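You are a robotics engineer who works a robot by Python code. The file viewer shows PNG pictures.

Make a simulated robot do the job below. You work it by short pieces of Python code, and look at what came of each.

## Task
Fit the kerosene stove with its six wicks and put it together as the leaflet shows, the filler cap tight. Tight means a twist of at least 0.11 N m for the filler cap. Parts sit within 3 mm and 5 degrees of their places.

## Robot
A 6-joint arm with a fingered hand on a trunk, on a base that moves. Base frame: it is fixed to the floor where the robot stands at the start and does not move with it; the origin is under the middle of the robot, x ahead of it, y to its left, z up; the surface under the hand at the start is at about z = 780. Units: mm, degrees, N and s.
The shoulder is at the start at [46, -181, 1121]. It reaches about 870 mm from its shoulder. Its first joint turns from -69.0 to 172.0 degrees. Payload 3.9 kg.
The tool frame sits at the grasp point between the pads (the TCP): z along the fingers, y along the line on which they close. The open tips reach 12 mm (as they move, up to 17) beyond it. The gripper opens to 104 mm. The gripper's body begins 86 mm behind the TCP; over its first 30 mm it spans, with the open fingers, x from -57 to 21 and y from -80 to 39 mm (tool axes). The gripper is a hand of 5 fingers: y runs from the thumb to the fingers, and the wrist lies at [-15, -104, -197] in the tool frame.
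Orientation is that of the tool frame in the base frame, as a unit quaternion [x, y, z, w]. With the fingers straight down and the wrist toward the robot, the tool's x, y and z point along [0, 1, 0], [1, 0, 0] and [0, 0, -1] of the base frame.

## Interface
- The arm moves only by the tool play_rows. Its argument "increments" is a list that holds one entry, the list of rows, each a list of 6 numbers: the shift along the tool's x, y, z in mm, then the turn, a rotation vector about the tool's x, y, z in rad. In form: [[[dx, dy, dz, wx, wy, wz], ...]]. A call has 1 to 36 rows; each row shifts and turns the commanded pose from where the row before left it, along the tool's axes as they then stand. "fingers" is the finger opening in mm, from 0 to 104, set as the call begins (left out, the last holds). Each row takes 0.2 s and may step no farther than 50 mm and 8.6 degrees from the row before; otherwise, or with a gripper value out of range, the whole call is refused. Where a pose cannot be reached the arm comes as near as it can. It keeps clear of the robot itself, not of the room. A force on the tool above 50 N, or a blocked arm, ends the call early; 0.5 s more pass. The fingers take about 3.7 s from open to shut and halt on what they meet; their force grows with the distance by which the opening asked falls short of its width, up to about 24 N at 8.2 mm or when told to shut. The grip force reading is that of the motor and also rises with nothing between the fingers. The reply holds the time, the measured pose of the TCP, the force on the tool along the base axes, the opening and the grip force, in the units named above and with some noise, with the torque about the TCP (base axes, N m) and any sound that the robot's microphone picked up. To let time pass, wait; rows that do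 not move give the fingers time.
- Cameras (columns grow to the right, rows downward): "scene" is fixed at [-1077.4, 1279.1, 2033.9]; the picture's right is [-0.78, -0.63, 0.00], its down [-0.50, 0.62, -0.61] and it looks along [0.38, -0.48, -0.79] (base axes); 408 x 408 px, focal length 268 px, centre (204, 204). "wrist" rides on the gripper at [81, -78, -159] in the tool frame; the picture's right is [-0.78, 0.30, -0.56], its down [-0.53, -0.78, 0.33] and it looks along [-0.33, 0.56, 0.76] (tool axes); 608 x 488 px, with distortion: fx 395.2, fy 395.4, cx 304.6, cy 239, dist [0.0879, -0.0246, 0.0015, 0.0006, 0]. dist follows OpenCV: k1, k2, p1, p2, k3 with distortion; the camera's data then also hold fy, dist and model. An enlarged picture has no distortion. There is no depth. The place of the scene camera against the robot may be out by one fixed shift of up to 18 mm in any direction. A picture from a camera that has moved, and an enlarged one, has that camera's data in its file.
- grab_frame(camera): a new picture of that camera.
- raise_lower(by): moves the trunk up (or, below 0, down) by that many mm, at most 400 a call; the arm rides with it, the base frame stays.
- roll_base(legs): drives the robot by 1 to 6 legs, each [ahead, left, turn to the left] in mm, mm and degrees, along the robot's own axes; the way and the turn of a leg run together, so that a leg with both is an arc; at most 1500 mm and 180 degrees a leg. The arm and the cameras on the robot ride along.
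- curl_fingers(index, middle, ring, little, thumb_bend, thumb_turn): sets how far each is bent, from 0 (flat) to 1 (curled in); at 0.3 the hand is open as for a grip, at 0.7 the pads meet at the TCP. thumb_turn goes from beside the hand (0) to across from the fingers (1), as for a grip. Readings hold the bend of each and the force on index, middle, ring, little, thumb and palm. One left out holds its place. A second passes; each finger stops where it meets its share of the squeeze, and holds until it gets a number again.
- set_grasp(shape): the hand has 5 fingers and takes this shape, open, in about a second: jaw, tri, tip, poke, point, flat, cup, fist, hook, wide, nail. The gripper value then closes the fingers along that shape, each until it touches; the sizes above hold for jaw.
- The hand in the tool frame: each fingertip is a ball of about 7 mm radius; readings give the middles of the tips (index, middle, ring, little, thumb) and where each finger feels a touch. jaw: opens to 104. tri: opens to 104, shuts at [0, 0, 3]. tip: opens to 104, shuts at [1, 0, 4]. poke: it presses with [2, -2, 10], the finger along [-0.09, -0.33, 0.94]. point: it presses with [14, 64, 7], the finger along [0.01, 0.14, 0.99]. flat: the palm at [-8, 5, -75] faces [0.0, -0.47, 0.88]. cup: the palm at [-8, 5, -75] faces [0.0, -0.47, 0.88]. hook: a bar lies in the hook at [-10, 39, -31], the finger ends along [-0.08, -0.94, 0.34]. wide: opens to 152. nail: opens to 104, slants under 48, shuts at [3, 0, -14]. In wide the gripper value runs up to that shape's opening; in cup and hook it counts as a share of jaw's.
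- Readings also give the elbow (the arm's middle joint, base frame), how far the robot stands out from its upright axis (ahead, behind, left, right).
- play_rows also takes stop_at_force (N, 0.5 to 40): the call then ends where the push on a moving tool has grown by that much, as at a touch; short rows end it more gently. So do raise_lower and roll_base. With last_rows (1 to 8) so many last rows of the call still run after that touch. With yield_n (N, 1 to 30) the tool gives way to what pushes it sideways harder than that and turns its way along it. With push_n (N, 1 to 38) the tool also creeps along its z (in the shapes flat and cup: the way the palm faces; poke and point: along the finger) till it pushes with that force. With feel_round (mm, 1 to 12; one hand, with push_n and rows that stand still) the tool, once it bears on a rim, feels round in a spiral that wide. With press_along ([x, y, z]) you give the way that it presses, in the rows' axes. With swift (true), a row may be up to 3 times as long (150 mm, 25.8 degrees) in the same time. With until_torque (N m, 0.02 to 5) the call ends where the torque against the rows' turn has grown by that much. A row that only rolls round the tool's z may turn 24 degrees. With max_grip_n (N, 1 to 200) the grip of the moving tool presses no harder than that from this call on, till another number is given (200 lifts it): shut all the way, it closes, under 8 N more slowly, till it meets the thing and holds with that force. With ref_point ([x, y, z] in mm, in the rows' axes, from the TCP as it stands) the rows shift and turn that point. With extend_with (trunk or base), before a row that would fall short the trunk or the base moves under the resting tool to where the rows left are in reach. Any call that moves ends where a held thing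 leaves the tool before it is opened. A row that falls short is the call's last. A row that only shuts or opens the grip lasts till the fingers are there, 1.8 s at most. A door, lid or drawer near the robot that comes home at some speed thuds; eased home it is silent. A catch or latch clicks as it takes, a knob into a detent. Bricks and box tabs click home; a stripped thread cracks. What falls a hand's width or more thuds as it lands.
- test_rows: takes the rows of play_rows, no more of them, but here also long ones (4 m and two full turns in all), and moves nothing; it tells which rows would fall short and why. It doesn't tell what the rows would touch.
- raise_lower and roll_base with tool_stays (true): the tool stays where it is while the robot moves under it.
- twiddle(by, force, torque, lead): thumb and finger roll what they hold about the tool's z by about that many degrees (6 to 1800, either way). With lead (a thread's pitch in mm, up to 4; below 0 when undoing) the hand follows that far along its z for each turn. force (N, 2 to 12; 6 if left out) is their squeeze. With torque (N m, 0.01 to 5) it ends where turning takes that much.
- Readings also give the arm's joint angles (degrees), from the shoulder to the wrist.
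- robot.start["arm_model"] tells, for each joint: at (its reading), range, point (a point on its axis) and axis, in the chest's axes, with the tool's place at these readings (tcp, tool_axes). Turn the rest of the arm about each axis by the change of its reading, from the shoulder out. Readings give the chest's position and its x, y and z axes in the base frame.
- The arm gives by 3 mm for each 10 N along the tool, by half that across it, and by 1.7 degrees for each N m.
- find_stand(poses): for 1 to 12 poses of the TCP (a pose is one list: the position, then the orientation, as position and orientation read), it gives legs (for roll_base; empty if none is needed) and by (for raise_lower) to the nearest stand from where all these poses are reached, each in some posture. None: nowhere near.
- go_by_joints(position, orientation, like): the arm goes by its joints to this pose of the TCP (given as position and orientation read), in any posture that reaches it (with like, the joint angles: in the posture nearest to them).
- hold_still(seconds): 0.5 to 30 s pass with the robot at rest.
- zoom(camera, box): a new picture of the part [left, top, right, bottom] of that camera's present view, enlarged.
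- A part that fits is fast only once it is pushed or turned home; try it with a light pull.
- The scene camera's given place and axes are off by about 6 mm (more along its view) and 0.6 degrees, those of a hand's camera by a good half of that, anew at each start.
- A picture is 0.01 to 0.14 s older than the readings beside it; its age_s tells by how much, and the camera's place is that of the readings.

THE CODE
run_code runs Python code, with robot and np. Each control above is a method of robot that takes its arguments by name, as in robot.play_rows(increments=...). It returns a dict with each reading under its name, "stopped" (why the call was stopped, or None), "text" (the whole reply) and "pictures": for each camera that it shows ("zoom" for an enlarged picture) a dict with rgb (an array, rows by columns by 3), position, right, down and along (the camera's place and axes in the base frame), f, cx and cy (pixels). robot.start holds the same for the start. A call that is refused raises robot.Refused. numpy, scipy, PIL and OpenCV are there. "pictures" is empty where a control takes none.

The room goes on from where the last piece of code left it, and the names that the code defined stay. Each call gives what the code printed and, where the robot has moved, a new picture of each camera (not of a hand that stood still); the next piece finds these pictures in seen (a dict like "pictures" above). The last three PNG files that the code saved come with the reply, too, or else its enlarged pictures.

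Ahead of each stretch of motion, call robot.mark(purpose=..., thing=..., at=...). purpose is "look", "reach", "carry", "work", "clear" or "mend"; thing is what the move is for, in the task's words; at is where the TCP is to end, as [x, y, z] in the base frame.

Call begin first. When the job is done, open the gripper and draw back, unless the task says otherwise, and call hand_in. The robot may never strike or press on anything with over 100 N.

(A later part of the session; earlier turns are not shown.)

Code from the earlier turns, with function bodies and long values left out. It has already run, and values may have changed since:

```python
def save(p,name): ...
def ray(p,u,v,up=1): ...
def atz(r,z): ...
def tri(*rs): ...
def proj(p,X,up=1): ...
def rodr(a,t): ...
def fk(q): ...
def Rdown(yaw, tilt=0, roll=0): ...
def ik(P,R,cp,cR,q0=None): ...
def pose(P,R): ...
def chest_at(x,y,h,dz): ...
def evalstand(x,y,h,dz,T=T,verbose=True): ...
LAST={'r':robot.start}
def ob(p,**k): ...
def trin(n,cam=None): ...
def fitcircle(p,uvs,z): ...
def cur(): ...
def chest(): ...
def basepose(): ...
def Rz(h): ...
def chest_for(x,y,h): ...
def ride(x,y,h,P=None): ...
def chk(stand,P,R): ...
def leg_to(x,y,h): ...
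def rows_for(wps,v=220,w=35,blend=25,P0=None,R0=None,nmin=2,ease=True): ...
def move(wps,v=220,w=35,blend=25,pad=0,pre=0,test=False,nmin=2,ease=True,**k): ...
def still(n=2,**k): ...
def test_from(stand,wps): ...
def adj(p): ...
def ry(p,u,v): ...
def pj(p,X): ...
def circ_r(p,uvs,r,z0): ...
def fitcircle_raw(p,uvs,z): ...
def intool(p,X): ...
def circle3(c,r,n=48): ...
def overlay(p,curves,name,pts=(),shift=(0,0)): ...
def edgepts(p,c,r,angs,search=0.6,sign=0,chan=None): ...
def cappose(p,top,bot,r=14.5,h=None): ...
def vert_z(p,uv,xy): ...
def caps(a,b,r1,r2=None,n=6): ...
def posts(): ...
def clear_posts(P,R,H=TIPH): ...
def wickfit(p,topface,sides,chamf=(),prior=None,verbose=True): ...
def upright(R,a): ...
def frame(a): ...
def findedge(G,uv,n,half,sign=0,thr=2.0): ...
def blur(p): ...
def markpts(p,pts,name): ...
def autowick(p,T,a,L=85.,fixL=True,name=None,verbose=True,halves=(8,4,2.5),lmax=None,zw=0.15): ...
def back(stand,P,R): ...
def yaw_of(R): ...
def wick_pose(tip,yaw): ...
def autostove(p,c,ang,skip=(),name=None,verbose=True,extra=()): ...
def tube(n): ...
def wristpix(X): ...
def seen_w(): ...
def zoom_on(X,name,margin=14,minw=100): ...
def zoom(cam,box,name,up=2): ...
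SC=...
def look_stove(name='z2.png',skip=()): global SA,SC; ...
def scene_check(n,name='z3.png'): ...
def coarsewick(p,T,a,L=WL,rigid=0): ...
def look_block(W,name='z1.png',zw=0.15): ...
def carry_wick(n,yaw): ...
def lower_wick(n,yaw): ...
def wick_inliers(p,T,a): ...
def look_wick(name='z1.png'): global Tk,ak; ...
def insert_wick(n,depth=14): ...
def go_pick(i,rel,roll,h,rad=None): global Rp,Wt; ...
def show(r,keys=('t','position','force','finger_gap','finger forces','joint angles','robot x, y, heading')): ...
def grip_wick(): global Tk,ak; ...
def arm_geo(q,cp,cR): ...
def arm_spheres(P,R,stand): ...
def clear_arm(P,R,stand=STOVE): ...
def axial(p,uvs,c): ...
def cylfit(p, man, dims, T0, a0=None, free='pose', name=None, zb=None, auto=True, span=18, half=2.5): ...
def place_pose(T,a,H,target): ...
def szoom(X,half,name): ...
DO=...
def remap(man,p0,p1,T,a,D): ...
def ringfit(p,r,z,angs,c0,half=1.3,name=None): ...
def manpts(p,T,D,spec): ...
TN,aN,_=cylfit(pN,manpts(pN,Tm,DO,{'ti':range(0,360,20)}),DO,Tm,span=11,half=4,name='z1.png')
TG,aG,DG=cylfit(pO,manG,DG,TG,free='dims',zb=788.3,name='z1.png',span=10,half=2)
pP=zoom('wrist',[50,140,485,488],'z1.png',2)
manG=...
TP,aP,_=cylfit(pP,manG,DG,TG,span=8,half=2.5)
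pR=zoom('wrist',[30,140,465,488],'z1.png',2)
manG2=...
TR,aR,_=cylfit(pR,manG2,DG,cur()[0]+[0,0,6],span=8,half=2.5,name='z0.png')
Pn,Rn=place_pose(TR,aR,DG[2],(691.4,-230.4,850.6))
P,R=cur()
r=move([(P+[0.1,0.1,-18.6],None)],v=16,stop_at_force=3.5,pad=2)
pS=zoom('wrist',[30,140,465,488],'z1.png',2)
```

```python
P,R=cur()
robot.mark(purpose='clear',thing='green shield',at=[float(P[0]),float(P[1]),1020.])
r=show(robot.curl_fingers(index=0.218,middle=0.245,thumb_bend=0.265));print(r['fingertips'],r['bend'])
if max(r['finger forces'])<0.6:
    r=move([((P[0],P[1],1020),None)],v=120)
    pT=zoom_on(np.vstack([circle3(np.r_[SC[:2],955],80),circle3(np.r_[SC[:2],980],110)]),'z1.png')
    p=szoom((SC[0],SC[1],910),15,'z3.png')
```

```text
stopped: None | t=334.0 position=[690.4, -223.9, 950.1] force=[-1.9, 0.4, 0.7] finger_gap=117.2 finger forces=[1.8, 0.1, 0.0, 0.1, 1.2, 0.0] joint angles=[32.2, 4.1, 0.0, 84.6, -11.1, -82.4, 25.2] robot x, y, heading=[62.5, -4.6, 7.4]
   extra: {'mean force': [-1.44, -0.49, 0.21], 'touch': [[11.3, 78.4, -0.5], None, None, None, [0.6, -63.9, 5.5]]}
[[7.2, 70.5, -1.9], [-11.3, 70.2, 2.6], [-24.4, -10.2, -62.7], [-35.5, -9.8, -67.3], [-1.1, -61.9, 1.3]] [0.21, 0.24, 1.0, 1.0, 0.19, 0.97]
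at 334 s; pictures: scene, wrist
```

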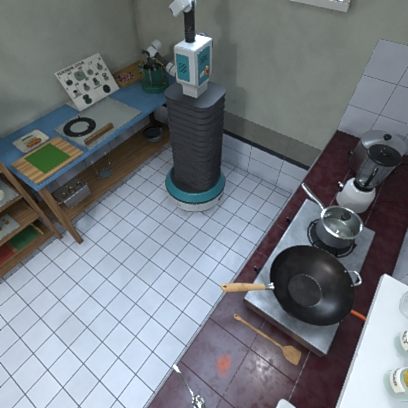

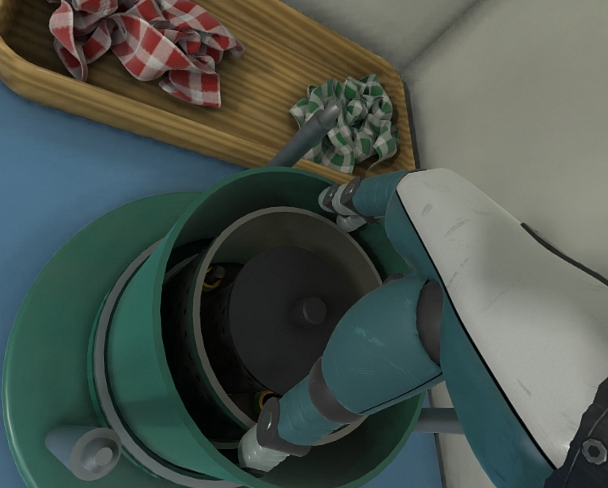

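```python
r=show(robot.curl_fingers(index=0.238));print(r['fingertips'],r['bend'])
if r['finger forces'][0]<0.6 and r['finger forces'][1]<0.6:
    P,R=cur()
    r=move([((P[0],P[1],1020),None)],v=90)
    pT=zoom_on(np.vstack([circle3(np.r_[SC[:2],955],80),circle3(np.r_[SC[:2],980],110)]),'z1.png')
    p=szoom((SC[0],SC[1],910),15,'z3.png')
```

```text
stopped: None | t=335.1 position=[690.7, -224.3, 950.2] force=[0.1, 0.9, -0.2] finger_gap=115.4 finger forces=[0.0, 0.3, 0.1, 0.0, 0.4, 0.0] joint angles=[32.2, 4.1, 0.0, 84.7, -11.1, -82.4, 25.2] robot x, y, heading=[62.5, -4.6, 7.4]
   extra: {'mean force': [-0.91, 0.15, 0.39], 'touch': [None, [-10.1, 62.7, 4.5], None, None, [-0.5, -56.3, 4.9]]}
[[6.7, 69.1, -1.7], [-10.7, 68.9, 1.9], [-24.4, -10.2, -62.7], [-35.5, -9.8, -67.3], [-0.1, -61.8, 0.7]] [0.23, 0.24, 1.0, 1.0, 0.36, 0.98]
stopped: stopped in row 3: the held thing left the tool; the commanded pose is now the measured one | t=335.9 position=[688.8, -224.8, 971.3] force=[0.1, -0.3, -0.8] finger_gap=115.7 finger forces=[0.0, 0.1, 0.1, 0.0, 0.0, 0.0] joint angles=[33.8, 4.2, 0.0, 86.5, -10.9, -85.7, 24.4] robot x, y, heading=[62.5, -4.6, 7.4]
   extra: {'stopped in row 3': 'the held thing left the tool; the commanded pose is now the measured one'}
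at 336 s; pictures: scene, wrist, z1.png, z3.png
```

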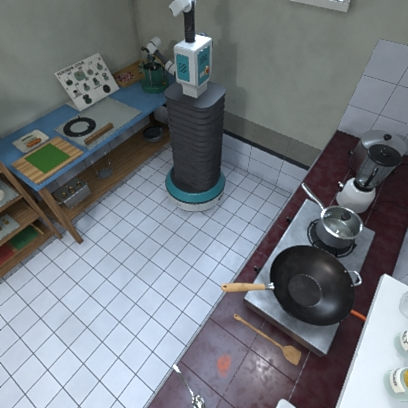

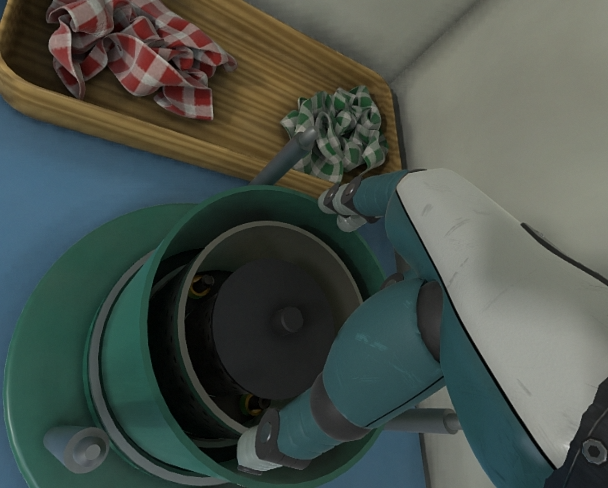

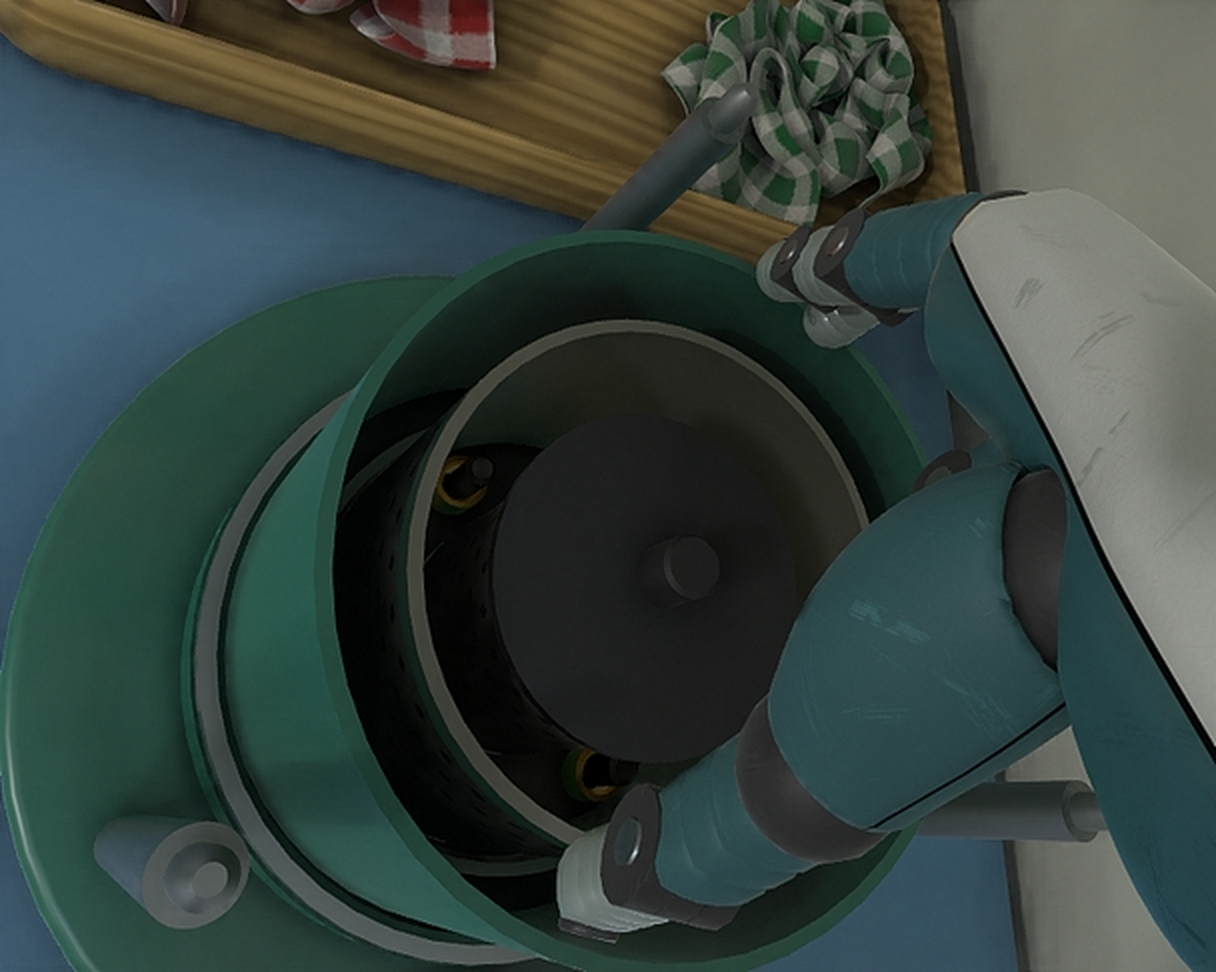

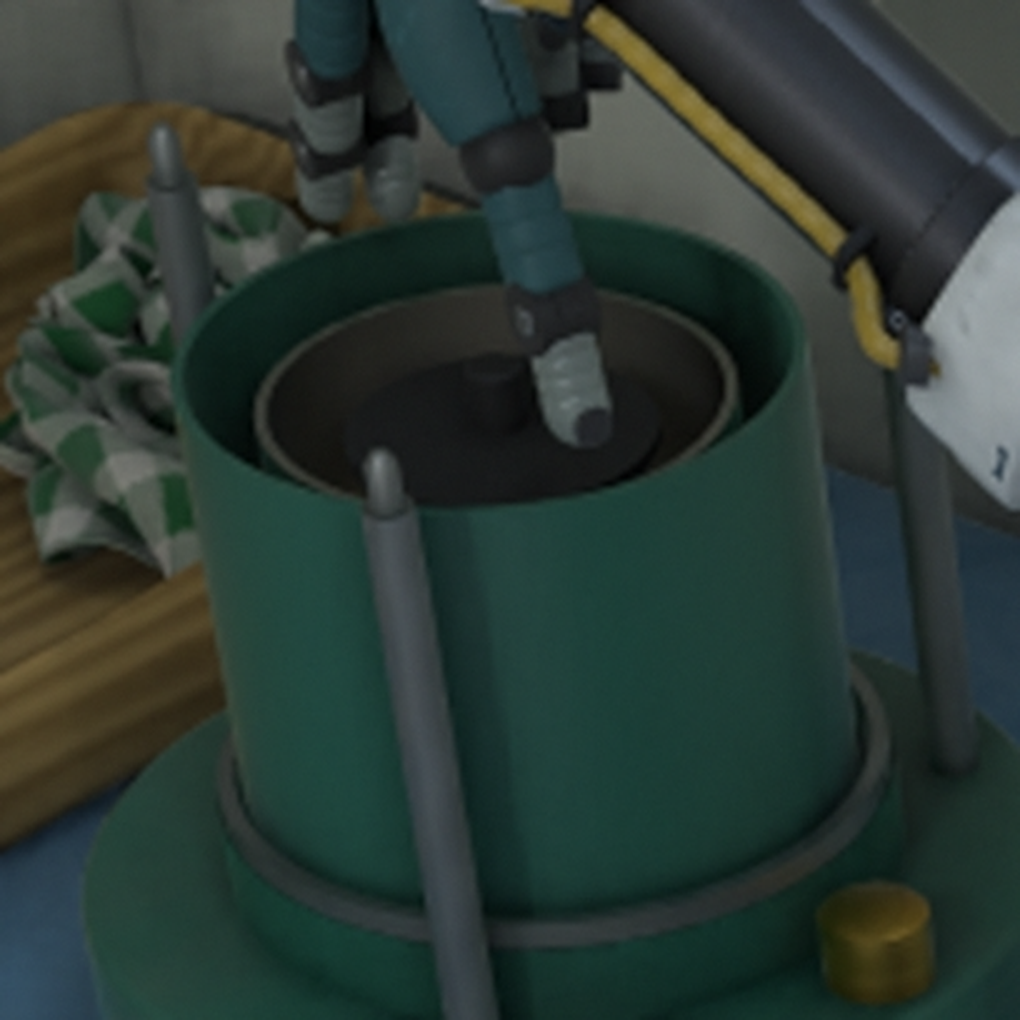

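```python
Tg,ag,_=cylfit(pT,manpts(pT,np.array([691.6,-230,954.7]),DG,{'ti':list(range(0,150,15))+[180,195,210]}),DG,np.array([691.6,-230,954.7]),span=8,half=4)
To,ao,_=cylfit(pT,manpts(pT,TN,DO,{'ti':range(-60,150,20)}),DO,TN,span=11,half=4)
c2,r2=ringfit(pT,80,856.6,np.arange(45,175,3),SC)
P,R=cur()
robot.mark(purpose='clear',thing='green shield',at=[float(P[0]),float(P[1]),1015.])
r=move([((P[0],P[1],1015),Rdown(-12))],v=150)
robot.mark(purpose='reach',thing='pot ring',at=[625.,508.,806.])
show(robot.roll_base(legs=[leg_to(45,345,41)]))
show(robot.set_grasp(shape='tip'))
pU=zoom_on(circle3(np.array([712,549,800.]),126),'z1.png')
print(yaw_of(cur()[1]))
pV=szoom((690,535,795),20,'z2.png')
```

```text
top [ 690.8 -230.3  955.3] tilt [0.2 0. ] bottom [ 691.1 -230.2  851.3] dims [74.1, 77.11, 103.98] in tool [-4.9  3.8 15.9] med 0.038 62
top [ 690.9 -230.7  945.2] tilt [0. 0.] bottom [ 690.9 -230.7  851.1] dims [55.94, 58.96, 94.16] in tool [-5.6  4.1 25.9] med 0.044 57
ring [ 690.4 -230.8  856.6] 79.96 0.053 40
stopped: None | t=337.2 position=[691.6, -224.7, 1014.2] force=[0.0, 0.4, 0.5] finger_gap=115.7 finger forces=[0.1, 0.0, 0.1, 0.0, 0.1, 0.0] joint angles=[37.4, 5.6, 0.0, 89.9, -6.5, -91.2, 15.6] robot x, y, heading=[62.5, -4.6, 7.4]
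stopped: None | t=340.0 position=[688.9, 505.0, 1015.9] force=[-0.6, 0.8, -0.3] finger_gap=115.7 finger forces=[0.0, 0.0, 0.1, 0.0, 0.0, 0.1] joint angles=[37.5, 5.5, 0.0, 89.8, -6.6, -91.3, 15.7] robot x, y, heading=[46.4, 343.5, 41.1]
stopped: None | t=340.9 position=[689.1, 505.6, 1015.2] force=[0.3, -0.9, -0.2] finger_gap=93.0 finger forces=[0.1, 0.0, 0.0, 0.0, 0.1, 0.0] joint angles=[37.6, 5.4, 0.0, 89.8, -6.7, -91.3, 15.7] robot x, y, heading=[46.5, 343.4, 41.0]
21.189584854673214
at 342 s; pictures: scene, wrist, z1.png, z2.png
```

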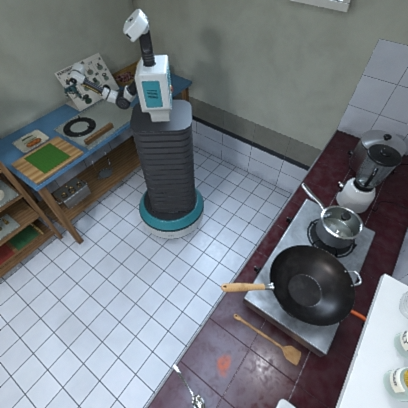

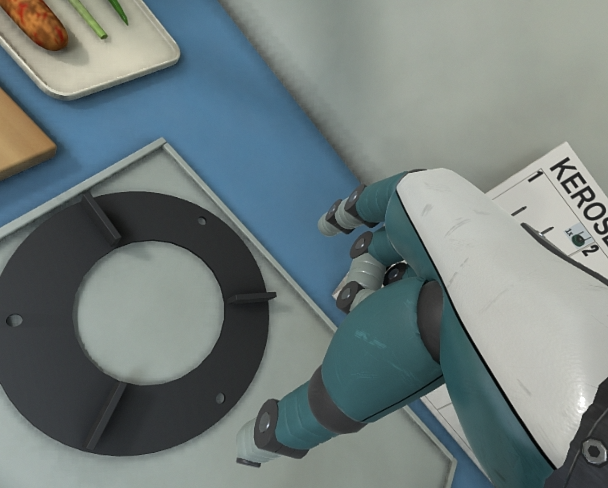

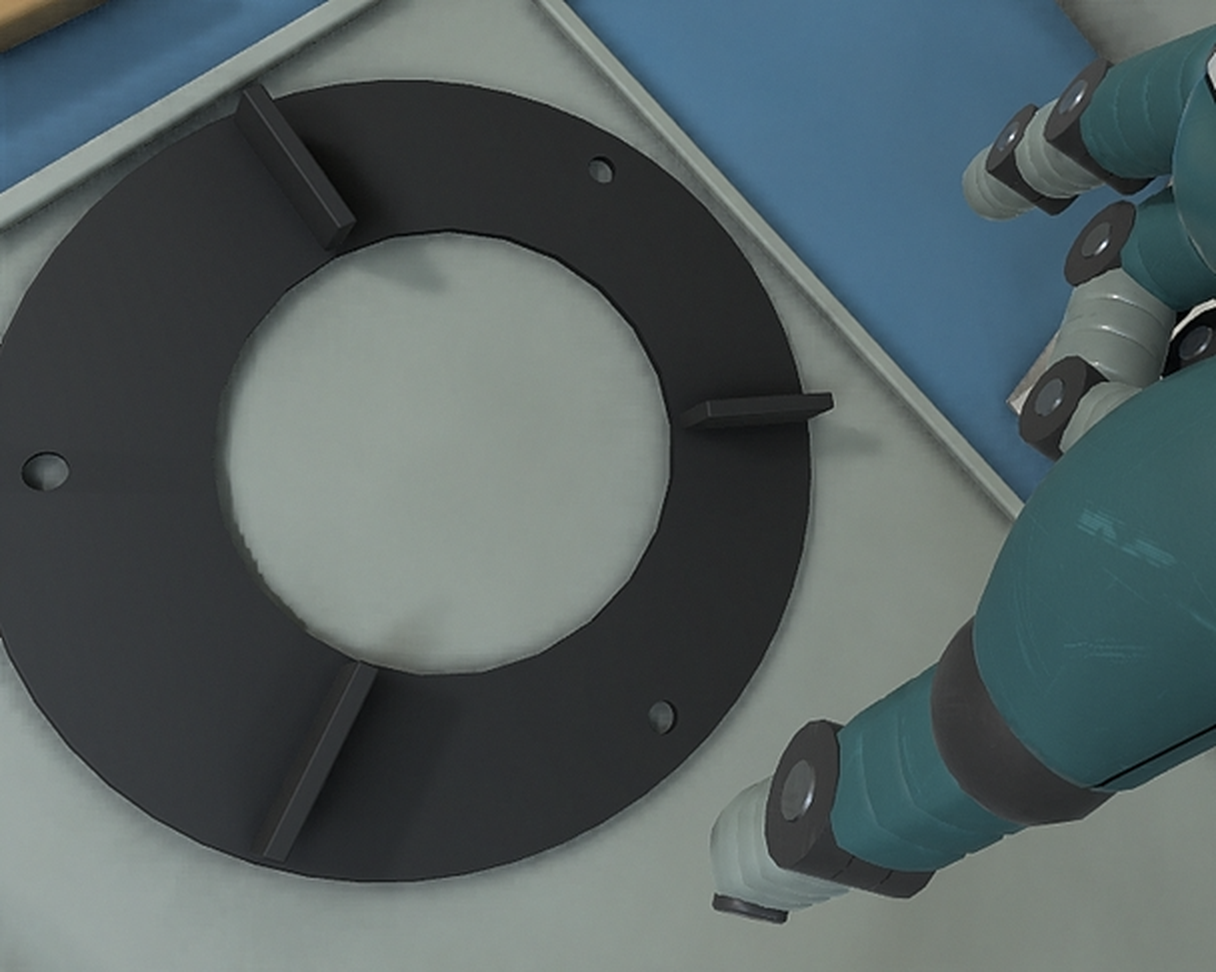

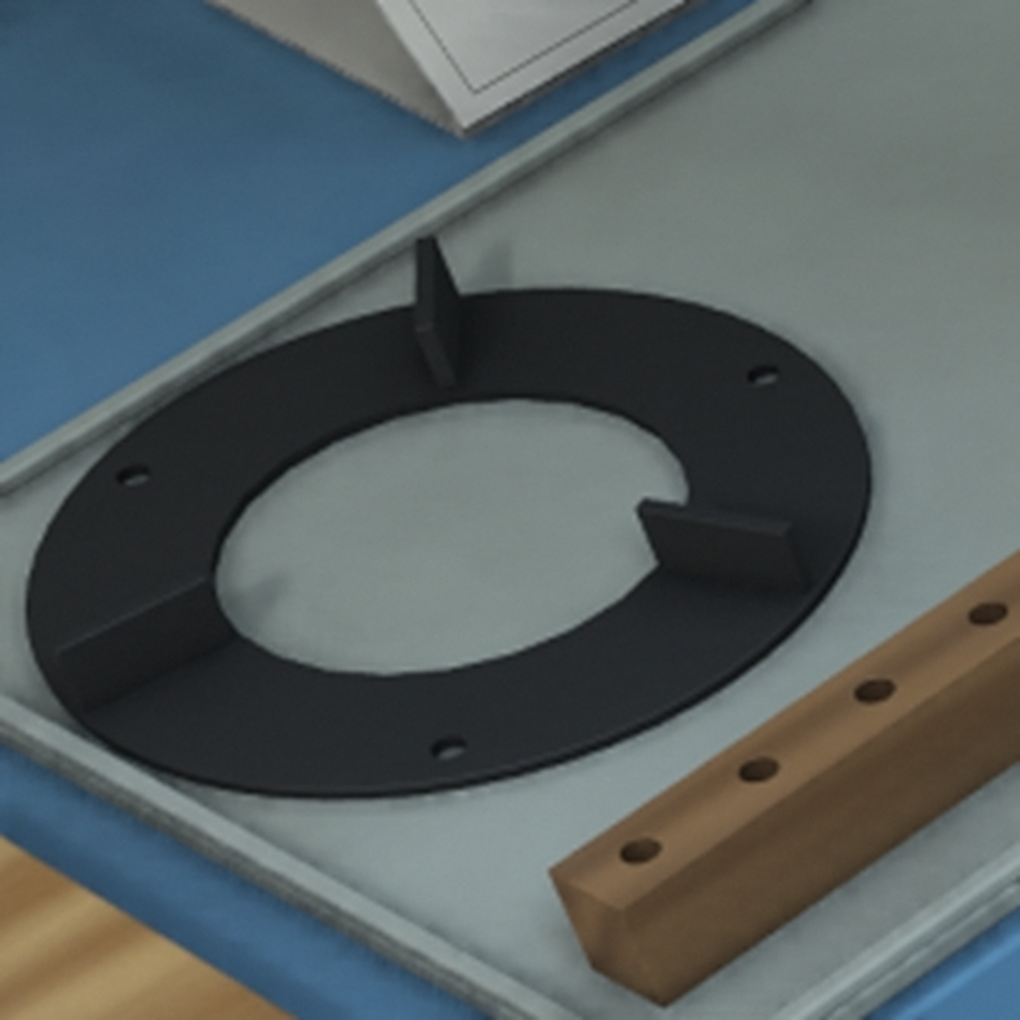

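```python
zt=791.5
Hs=np.array([atz(ry(pU,*u),zt) for u in [(602,169.5),(663.5,717.5),(46,471)]]);RC=Hs.mean(0)
print(Hs,RC,np.linalg.norm(Hs-RC,axis=1),np.degrees(np.arctan2(*(Hs-RC)[:,1::-1].T)))
outU=[(410,80),(560,110),(680,190),(770,305),(811,490),(790,610),(700,750),(540,855),(390,881),(200,838),(70,742),(100,205),(30,290)]
print(fitcircle(pU,outU,zt))
fi=[(350,224),(708,408),(368,664)];fo=[(253,86),(832,400),(273,861)]
for z in (808,810,812,814,816):
    A=np.array([atz(ry(pU,*u),z) for u in fi]);B=np.array([atz(ry(pU,*u),z) for u in fo])
    print(z,A.mean(0),B.mean(0),np.linalg.norm((A-RC)[:,:2],axis=1),np.linalg.norm((B-RC)[:,:2],axis=1),np.degrees(np.arctan2(*(B-A)[:,1::-1].T)))
print('thick',np.linalg.norm(atz(ry(pU,359,661),812)-atz(ry(pU,378,668),812)))
print('rack',[atz(ry(pV,*u),820) for u in [(552,872),(1015,552)]], 'fin top (scene)',[atz(ry(pV,*u),810) for u in [(642,503),(788,524)]])
```

```text
[[809.8 591.  791.5]
 [704.  443.4 791.5]
 [629.1 608.6 791.5]] [714.3 547.6 791.5] [104.9 104.7 104.7] [ 24.4 -95.6 144.4]
(array([714.1, 547.1]), np.float64(119.08), 0.79)
808 [716.1 547.6 808. ] [716.1 547.6 808. ] [71.  72.6 69.8] [119.4 120.4 117.8] [  84.4  -35.8 -155. ]
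810 [715.4 547.6 810. ] [715.4 547.6 810. ] [70.6 71.6 70. ] [118.7 119.1 117.8] [  84.4  -35.8 -155. ]
812 [714.7 547.7 812. ] [714.7 547.7 812. ] [70.1 70.6 70.3] [118.  117.9 117.8] [  84.4  -35.8 -155. ]
814 [714.  547.7 814. ] [714.  547.7 814. ] [69.7 69.6 70.5] [117.3 116.6 117.8] [  84.4  -35.8 -155. ]
816 [713.3 547.8 816. ] [713.2 547.8 816. ] [69.3 68.7 70.8] [116.7 115.4 117.7] [  84.4  -35.8 -155. ]
thick 5.174712629064929
rack [array([517.4, 640.1, 820. ]), array([533.1, 470.7, 820. ])] fin top (scene) [array([649.6, 517.6, 810. ]), array([608.4, 497.1, 810. ])]
at 342 s; pictures: none, as the robot has not moved
```

```python
Rg=Rdown(24.6);Fc=np.array([628.8,508.5,804.])
Pg=Fc-Rg@np.array([0.6,0,3.3])
robot.mark(purpose='reach',thing='pot ring',at=[float(x) for x in Pg])
wp=[(Pg+[0,0,110],Rg),(Pg+[0,0,26],Rg)]
t=move(wp+[(Pg,Rg)],test=True)
if 'every row' in t['text']:
    r=move(wp,fingers=64,pad=1);print(r['fingertips'])
    pW=zoom_on(np.array([Fc+Rg@np.array([a,b,c]) for a in (-8,8) for b in (-46,46) for c in (-30,12)]),'z1.png')
    p=szoom(Fc+[0,0,15],10,'z2.png')
```

```text
7 every row is in reach
fingertips at the last pose, as now bent (base frame): [[682.0, 531.0, 805.0], [629.0, 498.0, 853.0], [633.0, 482.0, 863.0], [637.0, 470.0, 869.0], [574.0, 483.0, 806.0]]
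stopped: None | t=344.0 position=[628.7, 507.6, 835.4] force=[0.7, -0.6, -0.6] finger_gap=67.5 finger forces=[0.0, 0.0, 0.0, 0.1, 0.0, 0.0] joint angles=[18.8, 0.1, 0.0, 84.3, -10.6, -67.1, 17.4] robot x, y, heading=[46.5, 343.4, 41.0]
[[0.4, 40.0, 4.7], [-9.5, -3.6, -47.9], [-25.8, -6.5, -56.5], [-36.6, -7.9, -61.0], [-0.1, -40.7, 2.7]]
at 344 s; pictures: scene, wrist, z1.png, z2.png
```

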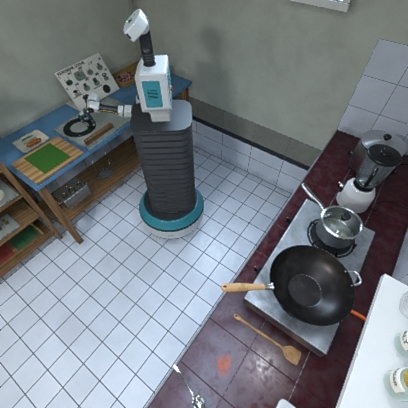

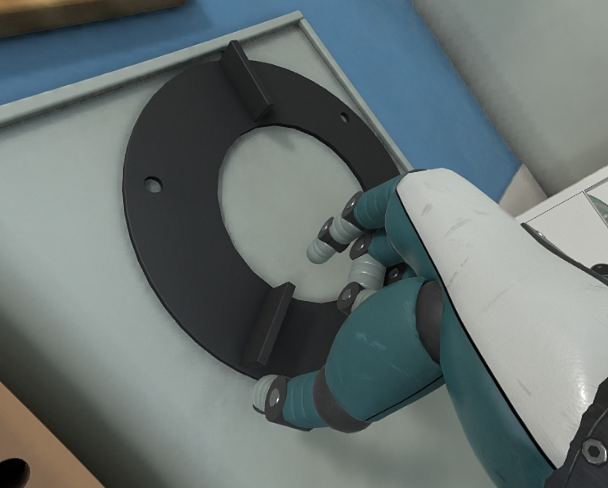

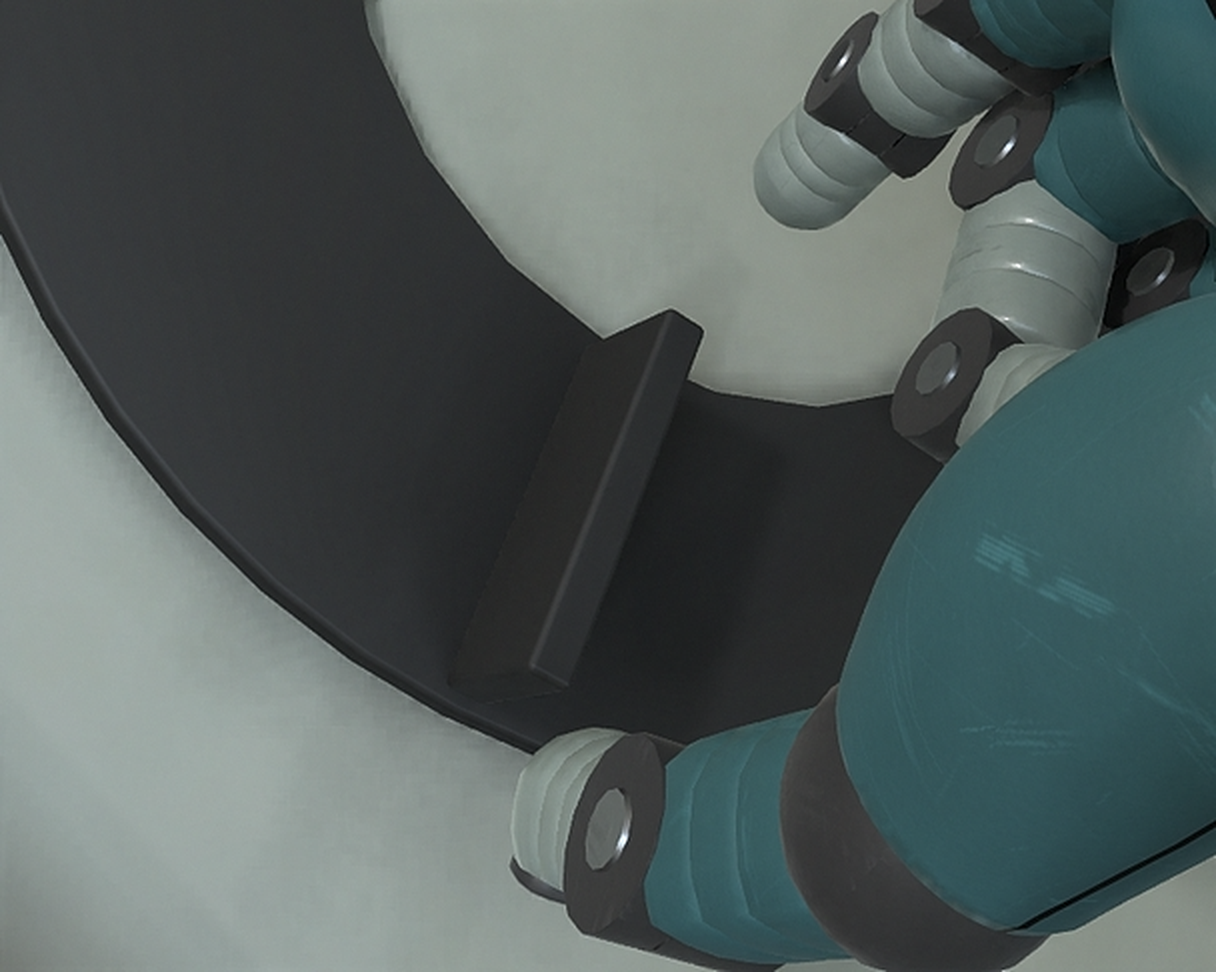

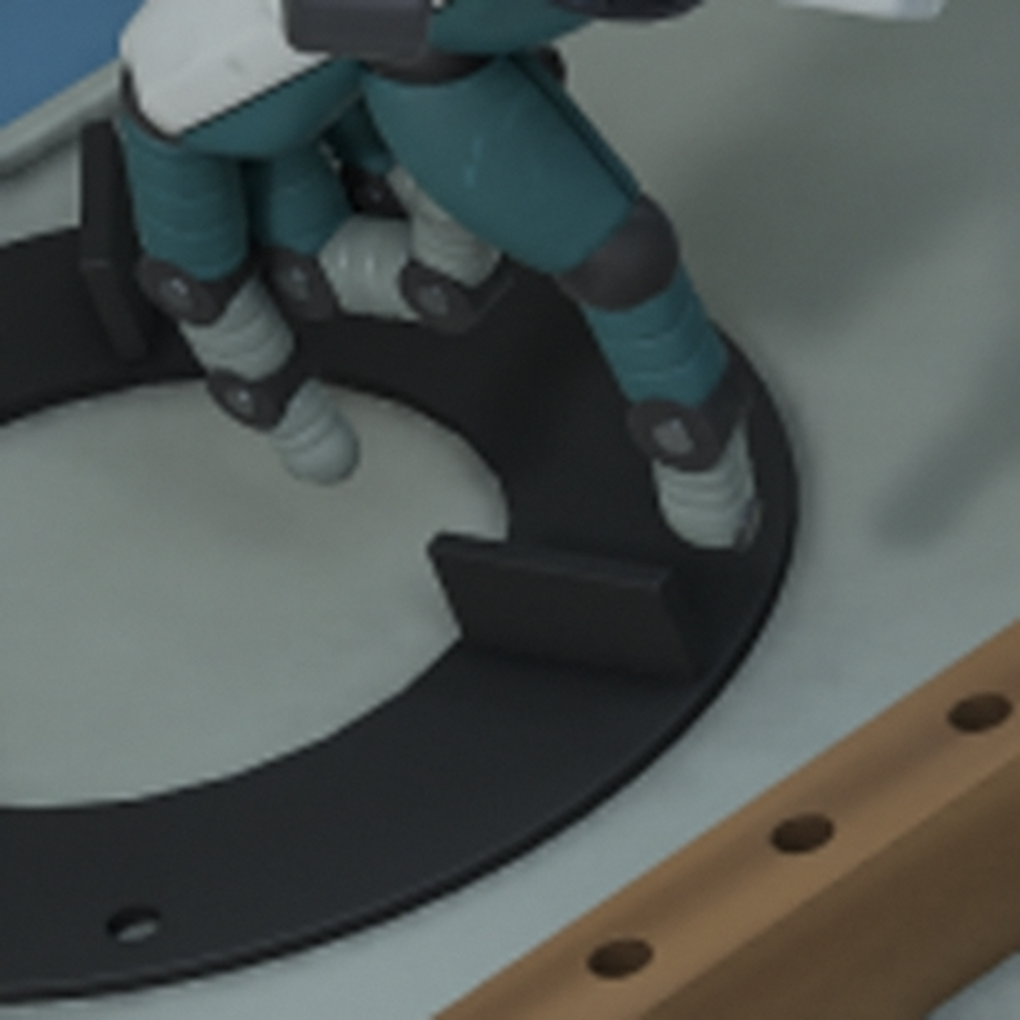

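```python
P,R=cur()
for z in (811,813,815):
    A=atz(ry(pW,687.5,319),z);B=atz(ry(pW,550,677),z);print(z,intool(pW,A),intool(pW,B),round(np.linalg.norm(A-B),2),np.linalg.norm(atz(ry(pW,532,667),z)-atz(ry(pW,569,686),z)).round(2),vert_z(pW,(449,684),atz(ry(pW,531,668),z)[:2]))
tips=[P+R@np.array(t) for t in (LAST['r']['fingertips'][0],LAST['r']['fingertips'][4])]
print('wrist tips pred',pj(pW,tips),'scene pred',pj(p,tips))
sh=(pj(p,tips)-np.array([(322,447),(708,505)])).mean(0);print(sh)
for uw,us in [((687.5,319),(435,542)),((550,677),(662,575))]:
    X,e=tri(ry(pW,*uw),ry(p,*(np.array(us)+sh)));print(X,e,intool(pW,X))
pW2=zoom('wrist',[110,30,420,278],'z2.png',2)
overlay(pW,[],'z1.png',pts=[(tips[0],6.7),(tips[1],7.7)])
overlay(p,[],'z3.png',pts=[(tips[0],6.7),(tips[1],7.7)],shift=-sh)
```

```text
811 [-0.4 24.1 24.3] [ -0.1 -23.4  24.5] 47.46 5.04 [606.3 499.9 790.1]
813 [ 0.5 23.  22.3] [  0.8 -24.   22.5] 46.95 4.99 [605.4 500.5 792.3]
815 [ 1.4 21.9 20.3] [  1.7 -24.6  20.5] 46.44 4.93 [604.5 501.  794.5]
wrist tips pred [[808.4 166.6]
 [593.5 825.8]] scene pred [[316.3 432.9]
 [711.2 485.5]]
[ -1.3 -16.8]
[649.  517.5 813.3] [0.08165357438427909, 0.08165357438421814] [ 0.6 22.7 22. ]
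[605.5 498.6 815.2] [0.18682857465575503, 0.1868285746556119] [  1.6 -24.8  20.3]
at 344 s; pictures: z2.png, z1.png, z3.png
```

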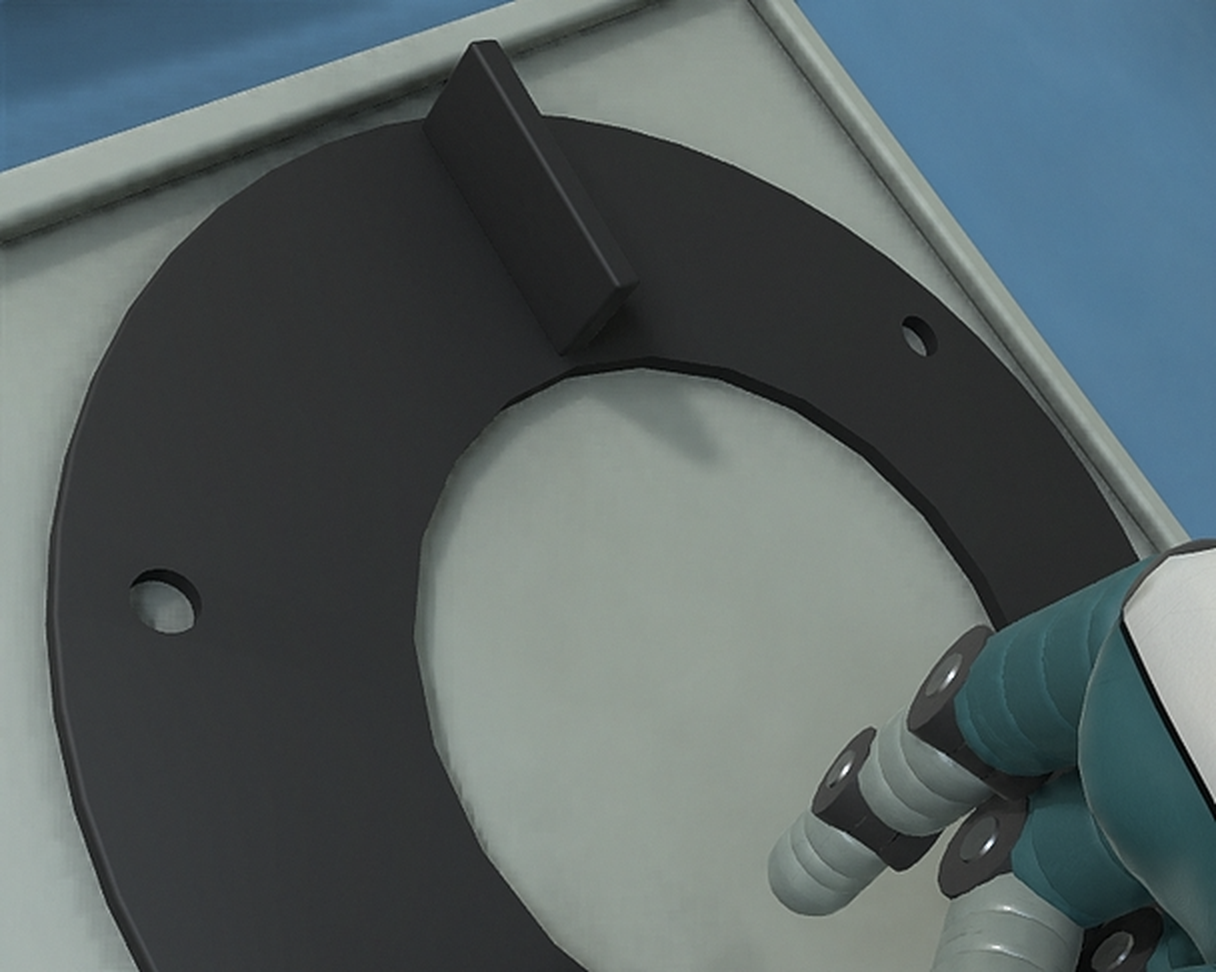

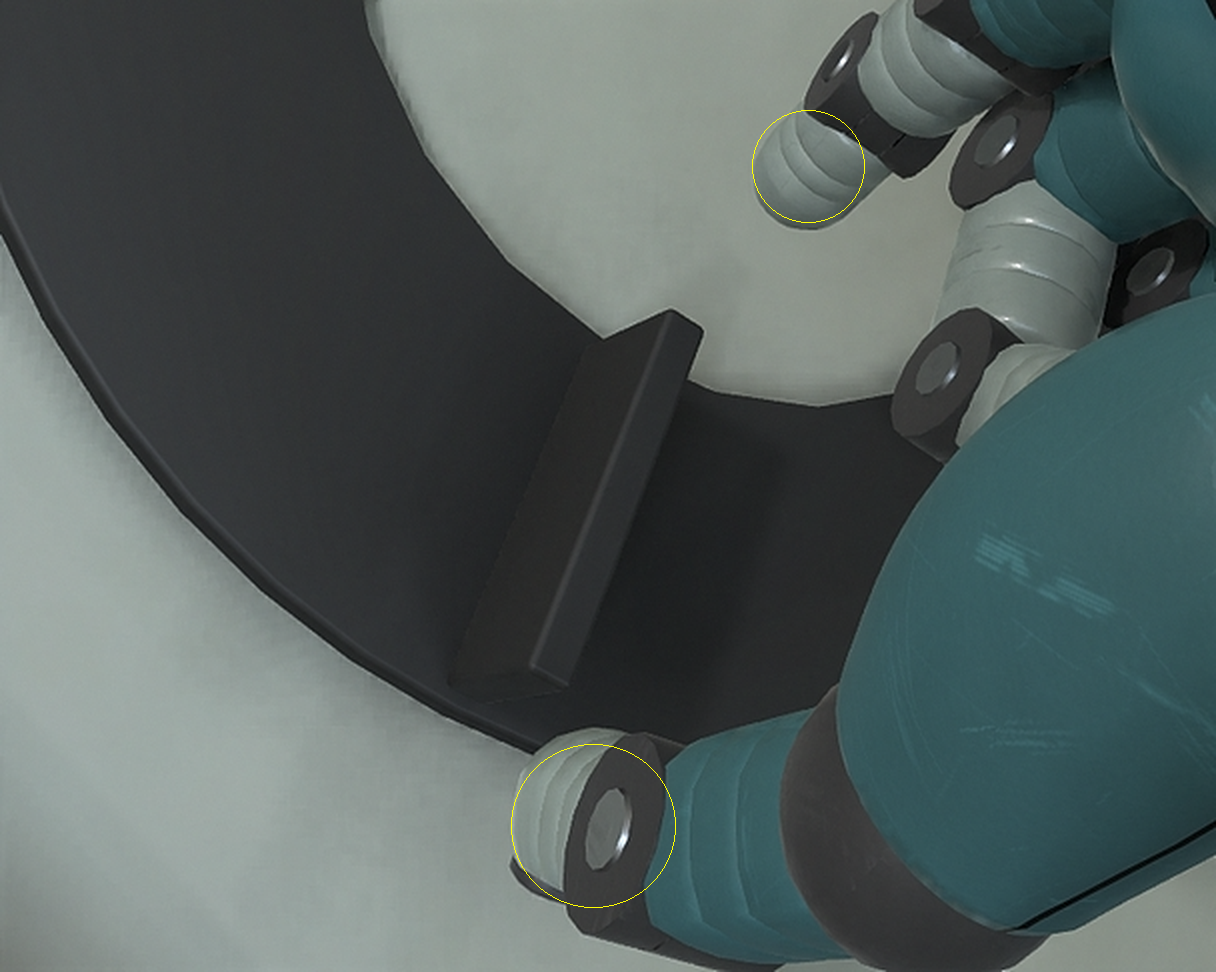

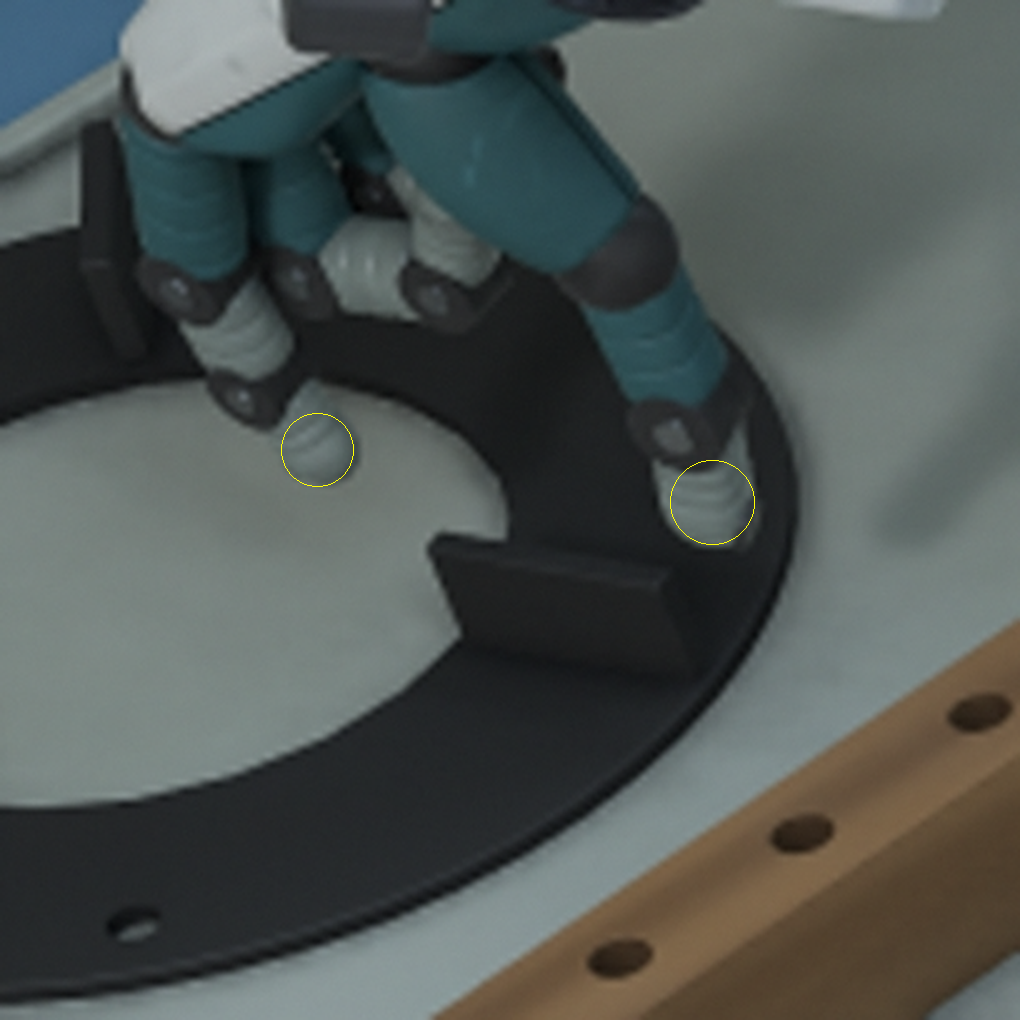

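```python
P,R=cur()
r=move([(P+R@np.array([0.5,-0.3,0])-[0,0,27.5],None)],v=70,fingers=58,pad=1);print(r['fingertips'])
pX=zoom_on(np.array([Fc+Rg@np.array([a,b,c]) for a in (-8,8) for b in (-46,46) for c in (-20,12)]),'z1.png')
P,R=cur()
def finbox(c,Rg,top=813.3):
    L=[]
    for z in (top,top-21):L.append(np.array([np.r_[c[:2],z]+Rg@np.array([a,b,0]) for a,b in [(-2.5,-23.5),(2.5,-23.5),(2.5,23.5),(-2.5,23.5),(-2.5,-23.5)]]))
    return L
overlay(pX,finbox(P+R@np.array([0.3,-0.3,0]),R),'z1.png',pts=[(P+R@np.array(r['fingertips'][i]),7) for i in (0,4)])
p=szoom(Fc+[0,0,5],10,'z2.png')
```

```text
stopped: None | t=345.2 position=[626.6, 509.1, 806.2] force=[0.1, -0.2, -0.7] finger_gap=58.0 finger forces=[0.0, 0.1, 0.0, 0.1, 0.0, 0.0] joint angles=[18.1, 0.0, 0.0, 79.8, -11.1, -62.0, 18.5] robot x, y, heading=[46.5, 343.4, 41.1]
[[0.1, 35.8, 4.3], [-9.5, -3.6, -47.9], [-24.7, -7.5, -55.2], [-36.8, -8.7, -62.5], [-0.3, -37.8, 2.7]]
at 345 s; pictures: scene, wrist, z1.png, z2.png
```

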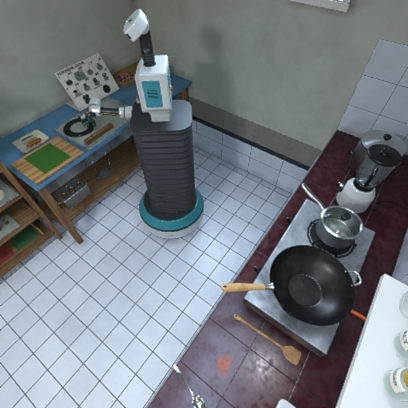

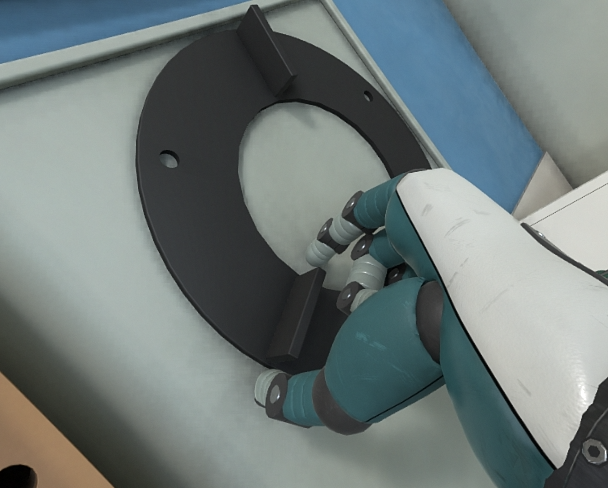

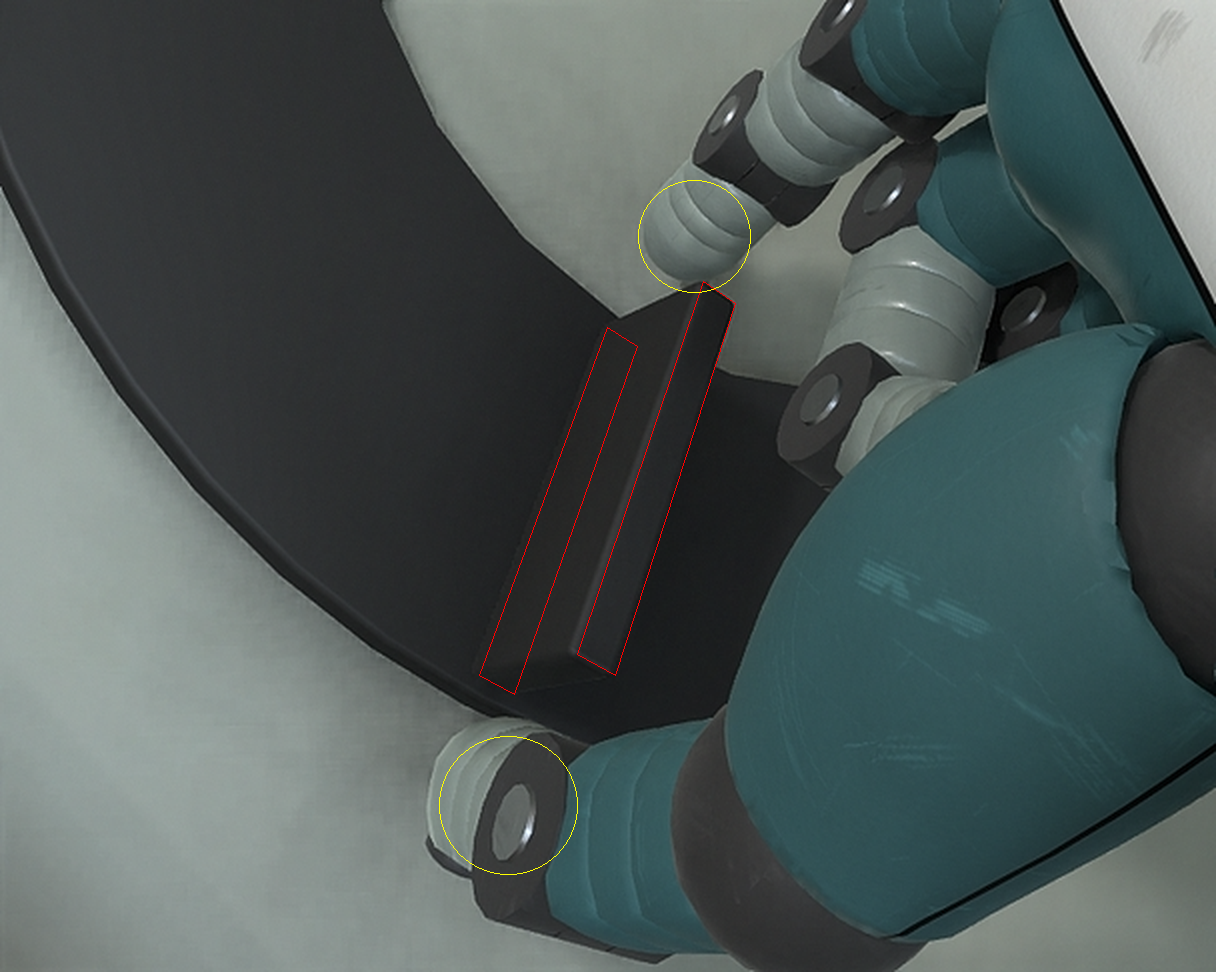

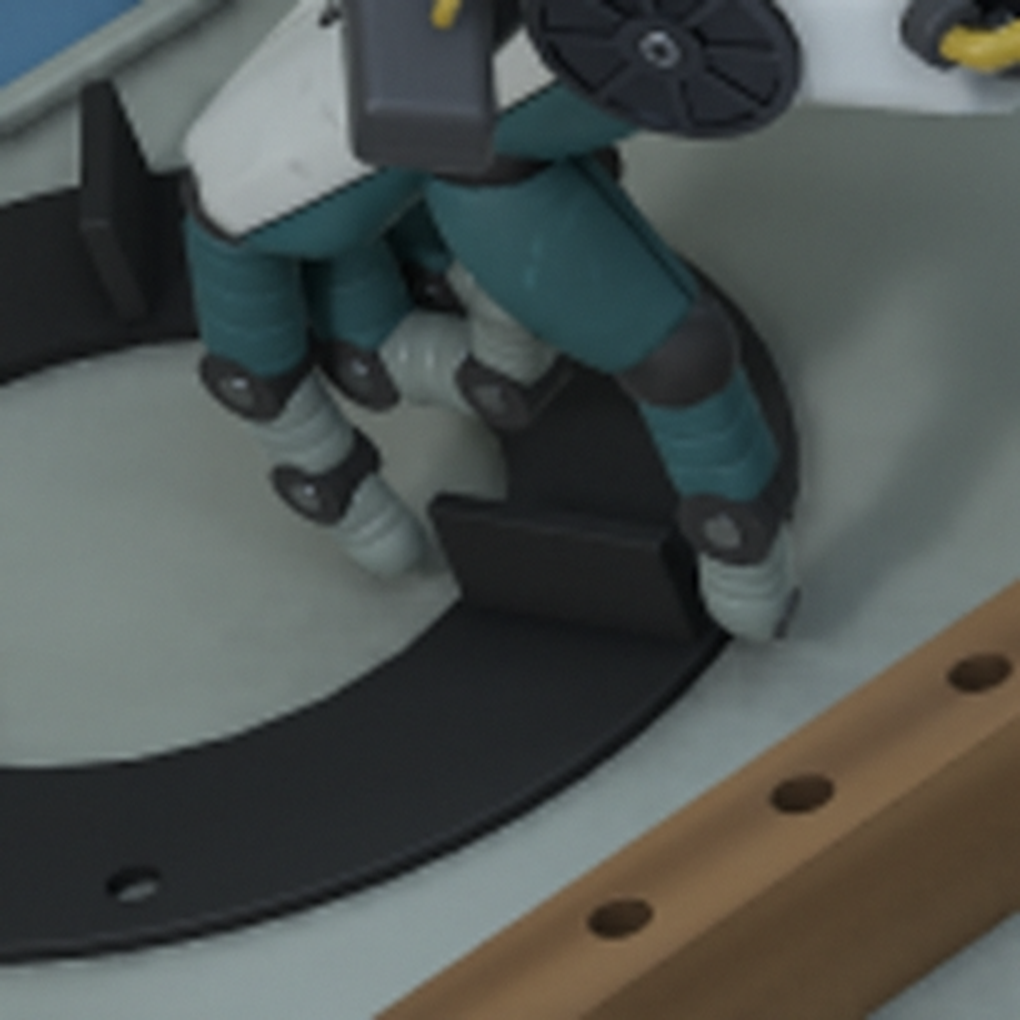

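```python
r=still(4,fingers=0,max_grip_n=20);print(r['fingertips'],r['grasp_force'],r['torque'])
pY=zoom('wrist',[60,0,560,400],'z1.png',2)
p=szoom(Fc+[0,0,5],10,'z2.png')
```

```text
stopped: None | t=347.4 position=[626.9, 509.1, 806.3] force=[0.3, -0.9, -0.1] finger_gap=40.2 finger forces=[19.7, 0.1, 0.0, 0.1, 19.7, 0.0] joint angles=[18.1, 0.0, 0.0, 79.7, -11.3, -62.0, 18.6] robot x, y, heading=[46.5, 343.4, 41.0]
   extra: {'mean force': [0.24, -0.28, 0.07], 'touch': [[0.7, 23.2, 4.4], None, None, None, [1.0, -25.0, 2.9]]}
[[1.3, 26.5, 3.4], [-7.6, -3.6, -57.8], [-24.5, -6.3, -64.8], [-35.6, -7.4, -70.3], [-0.2, -30.5, 3.5]] 19.9 [0.0, -0.02, -0.07]
at 347 s; pictures: scene, wrist, z1.png, z2.png
```

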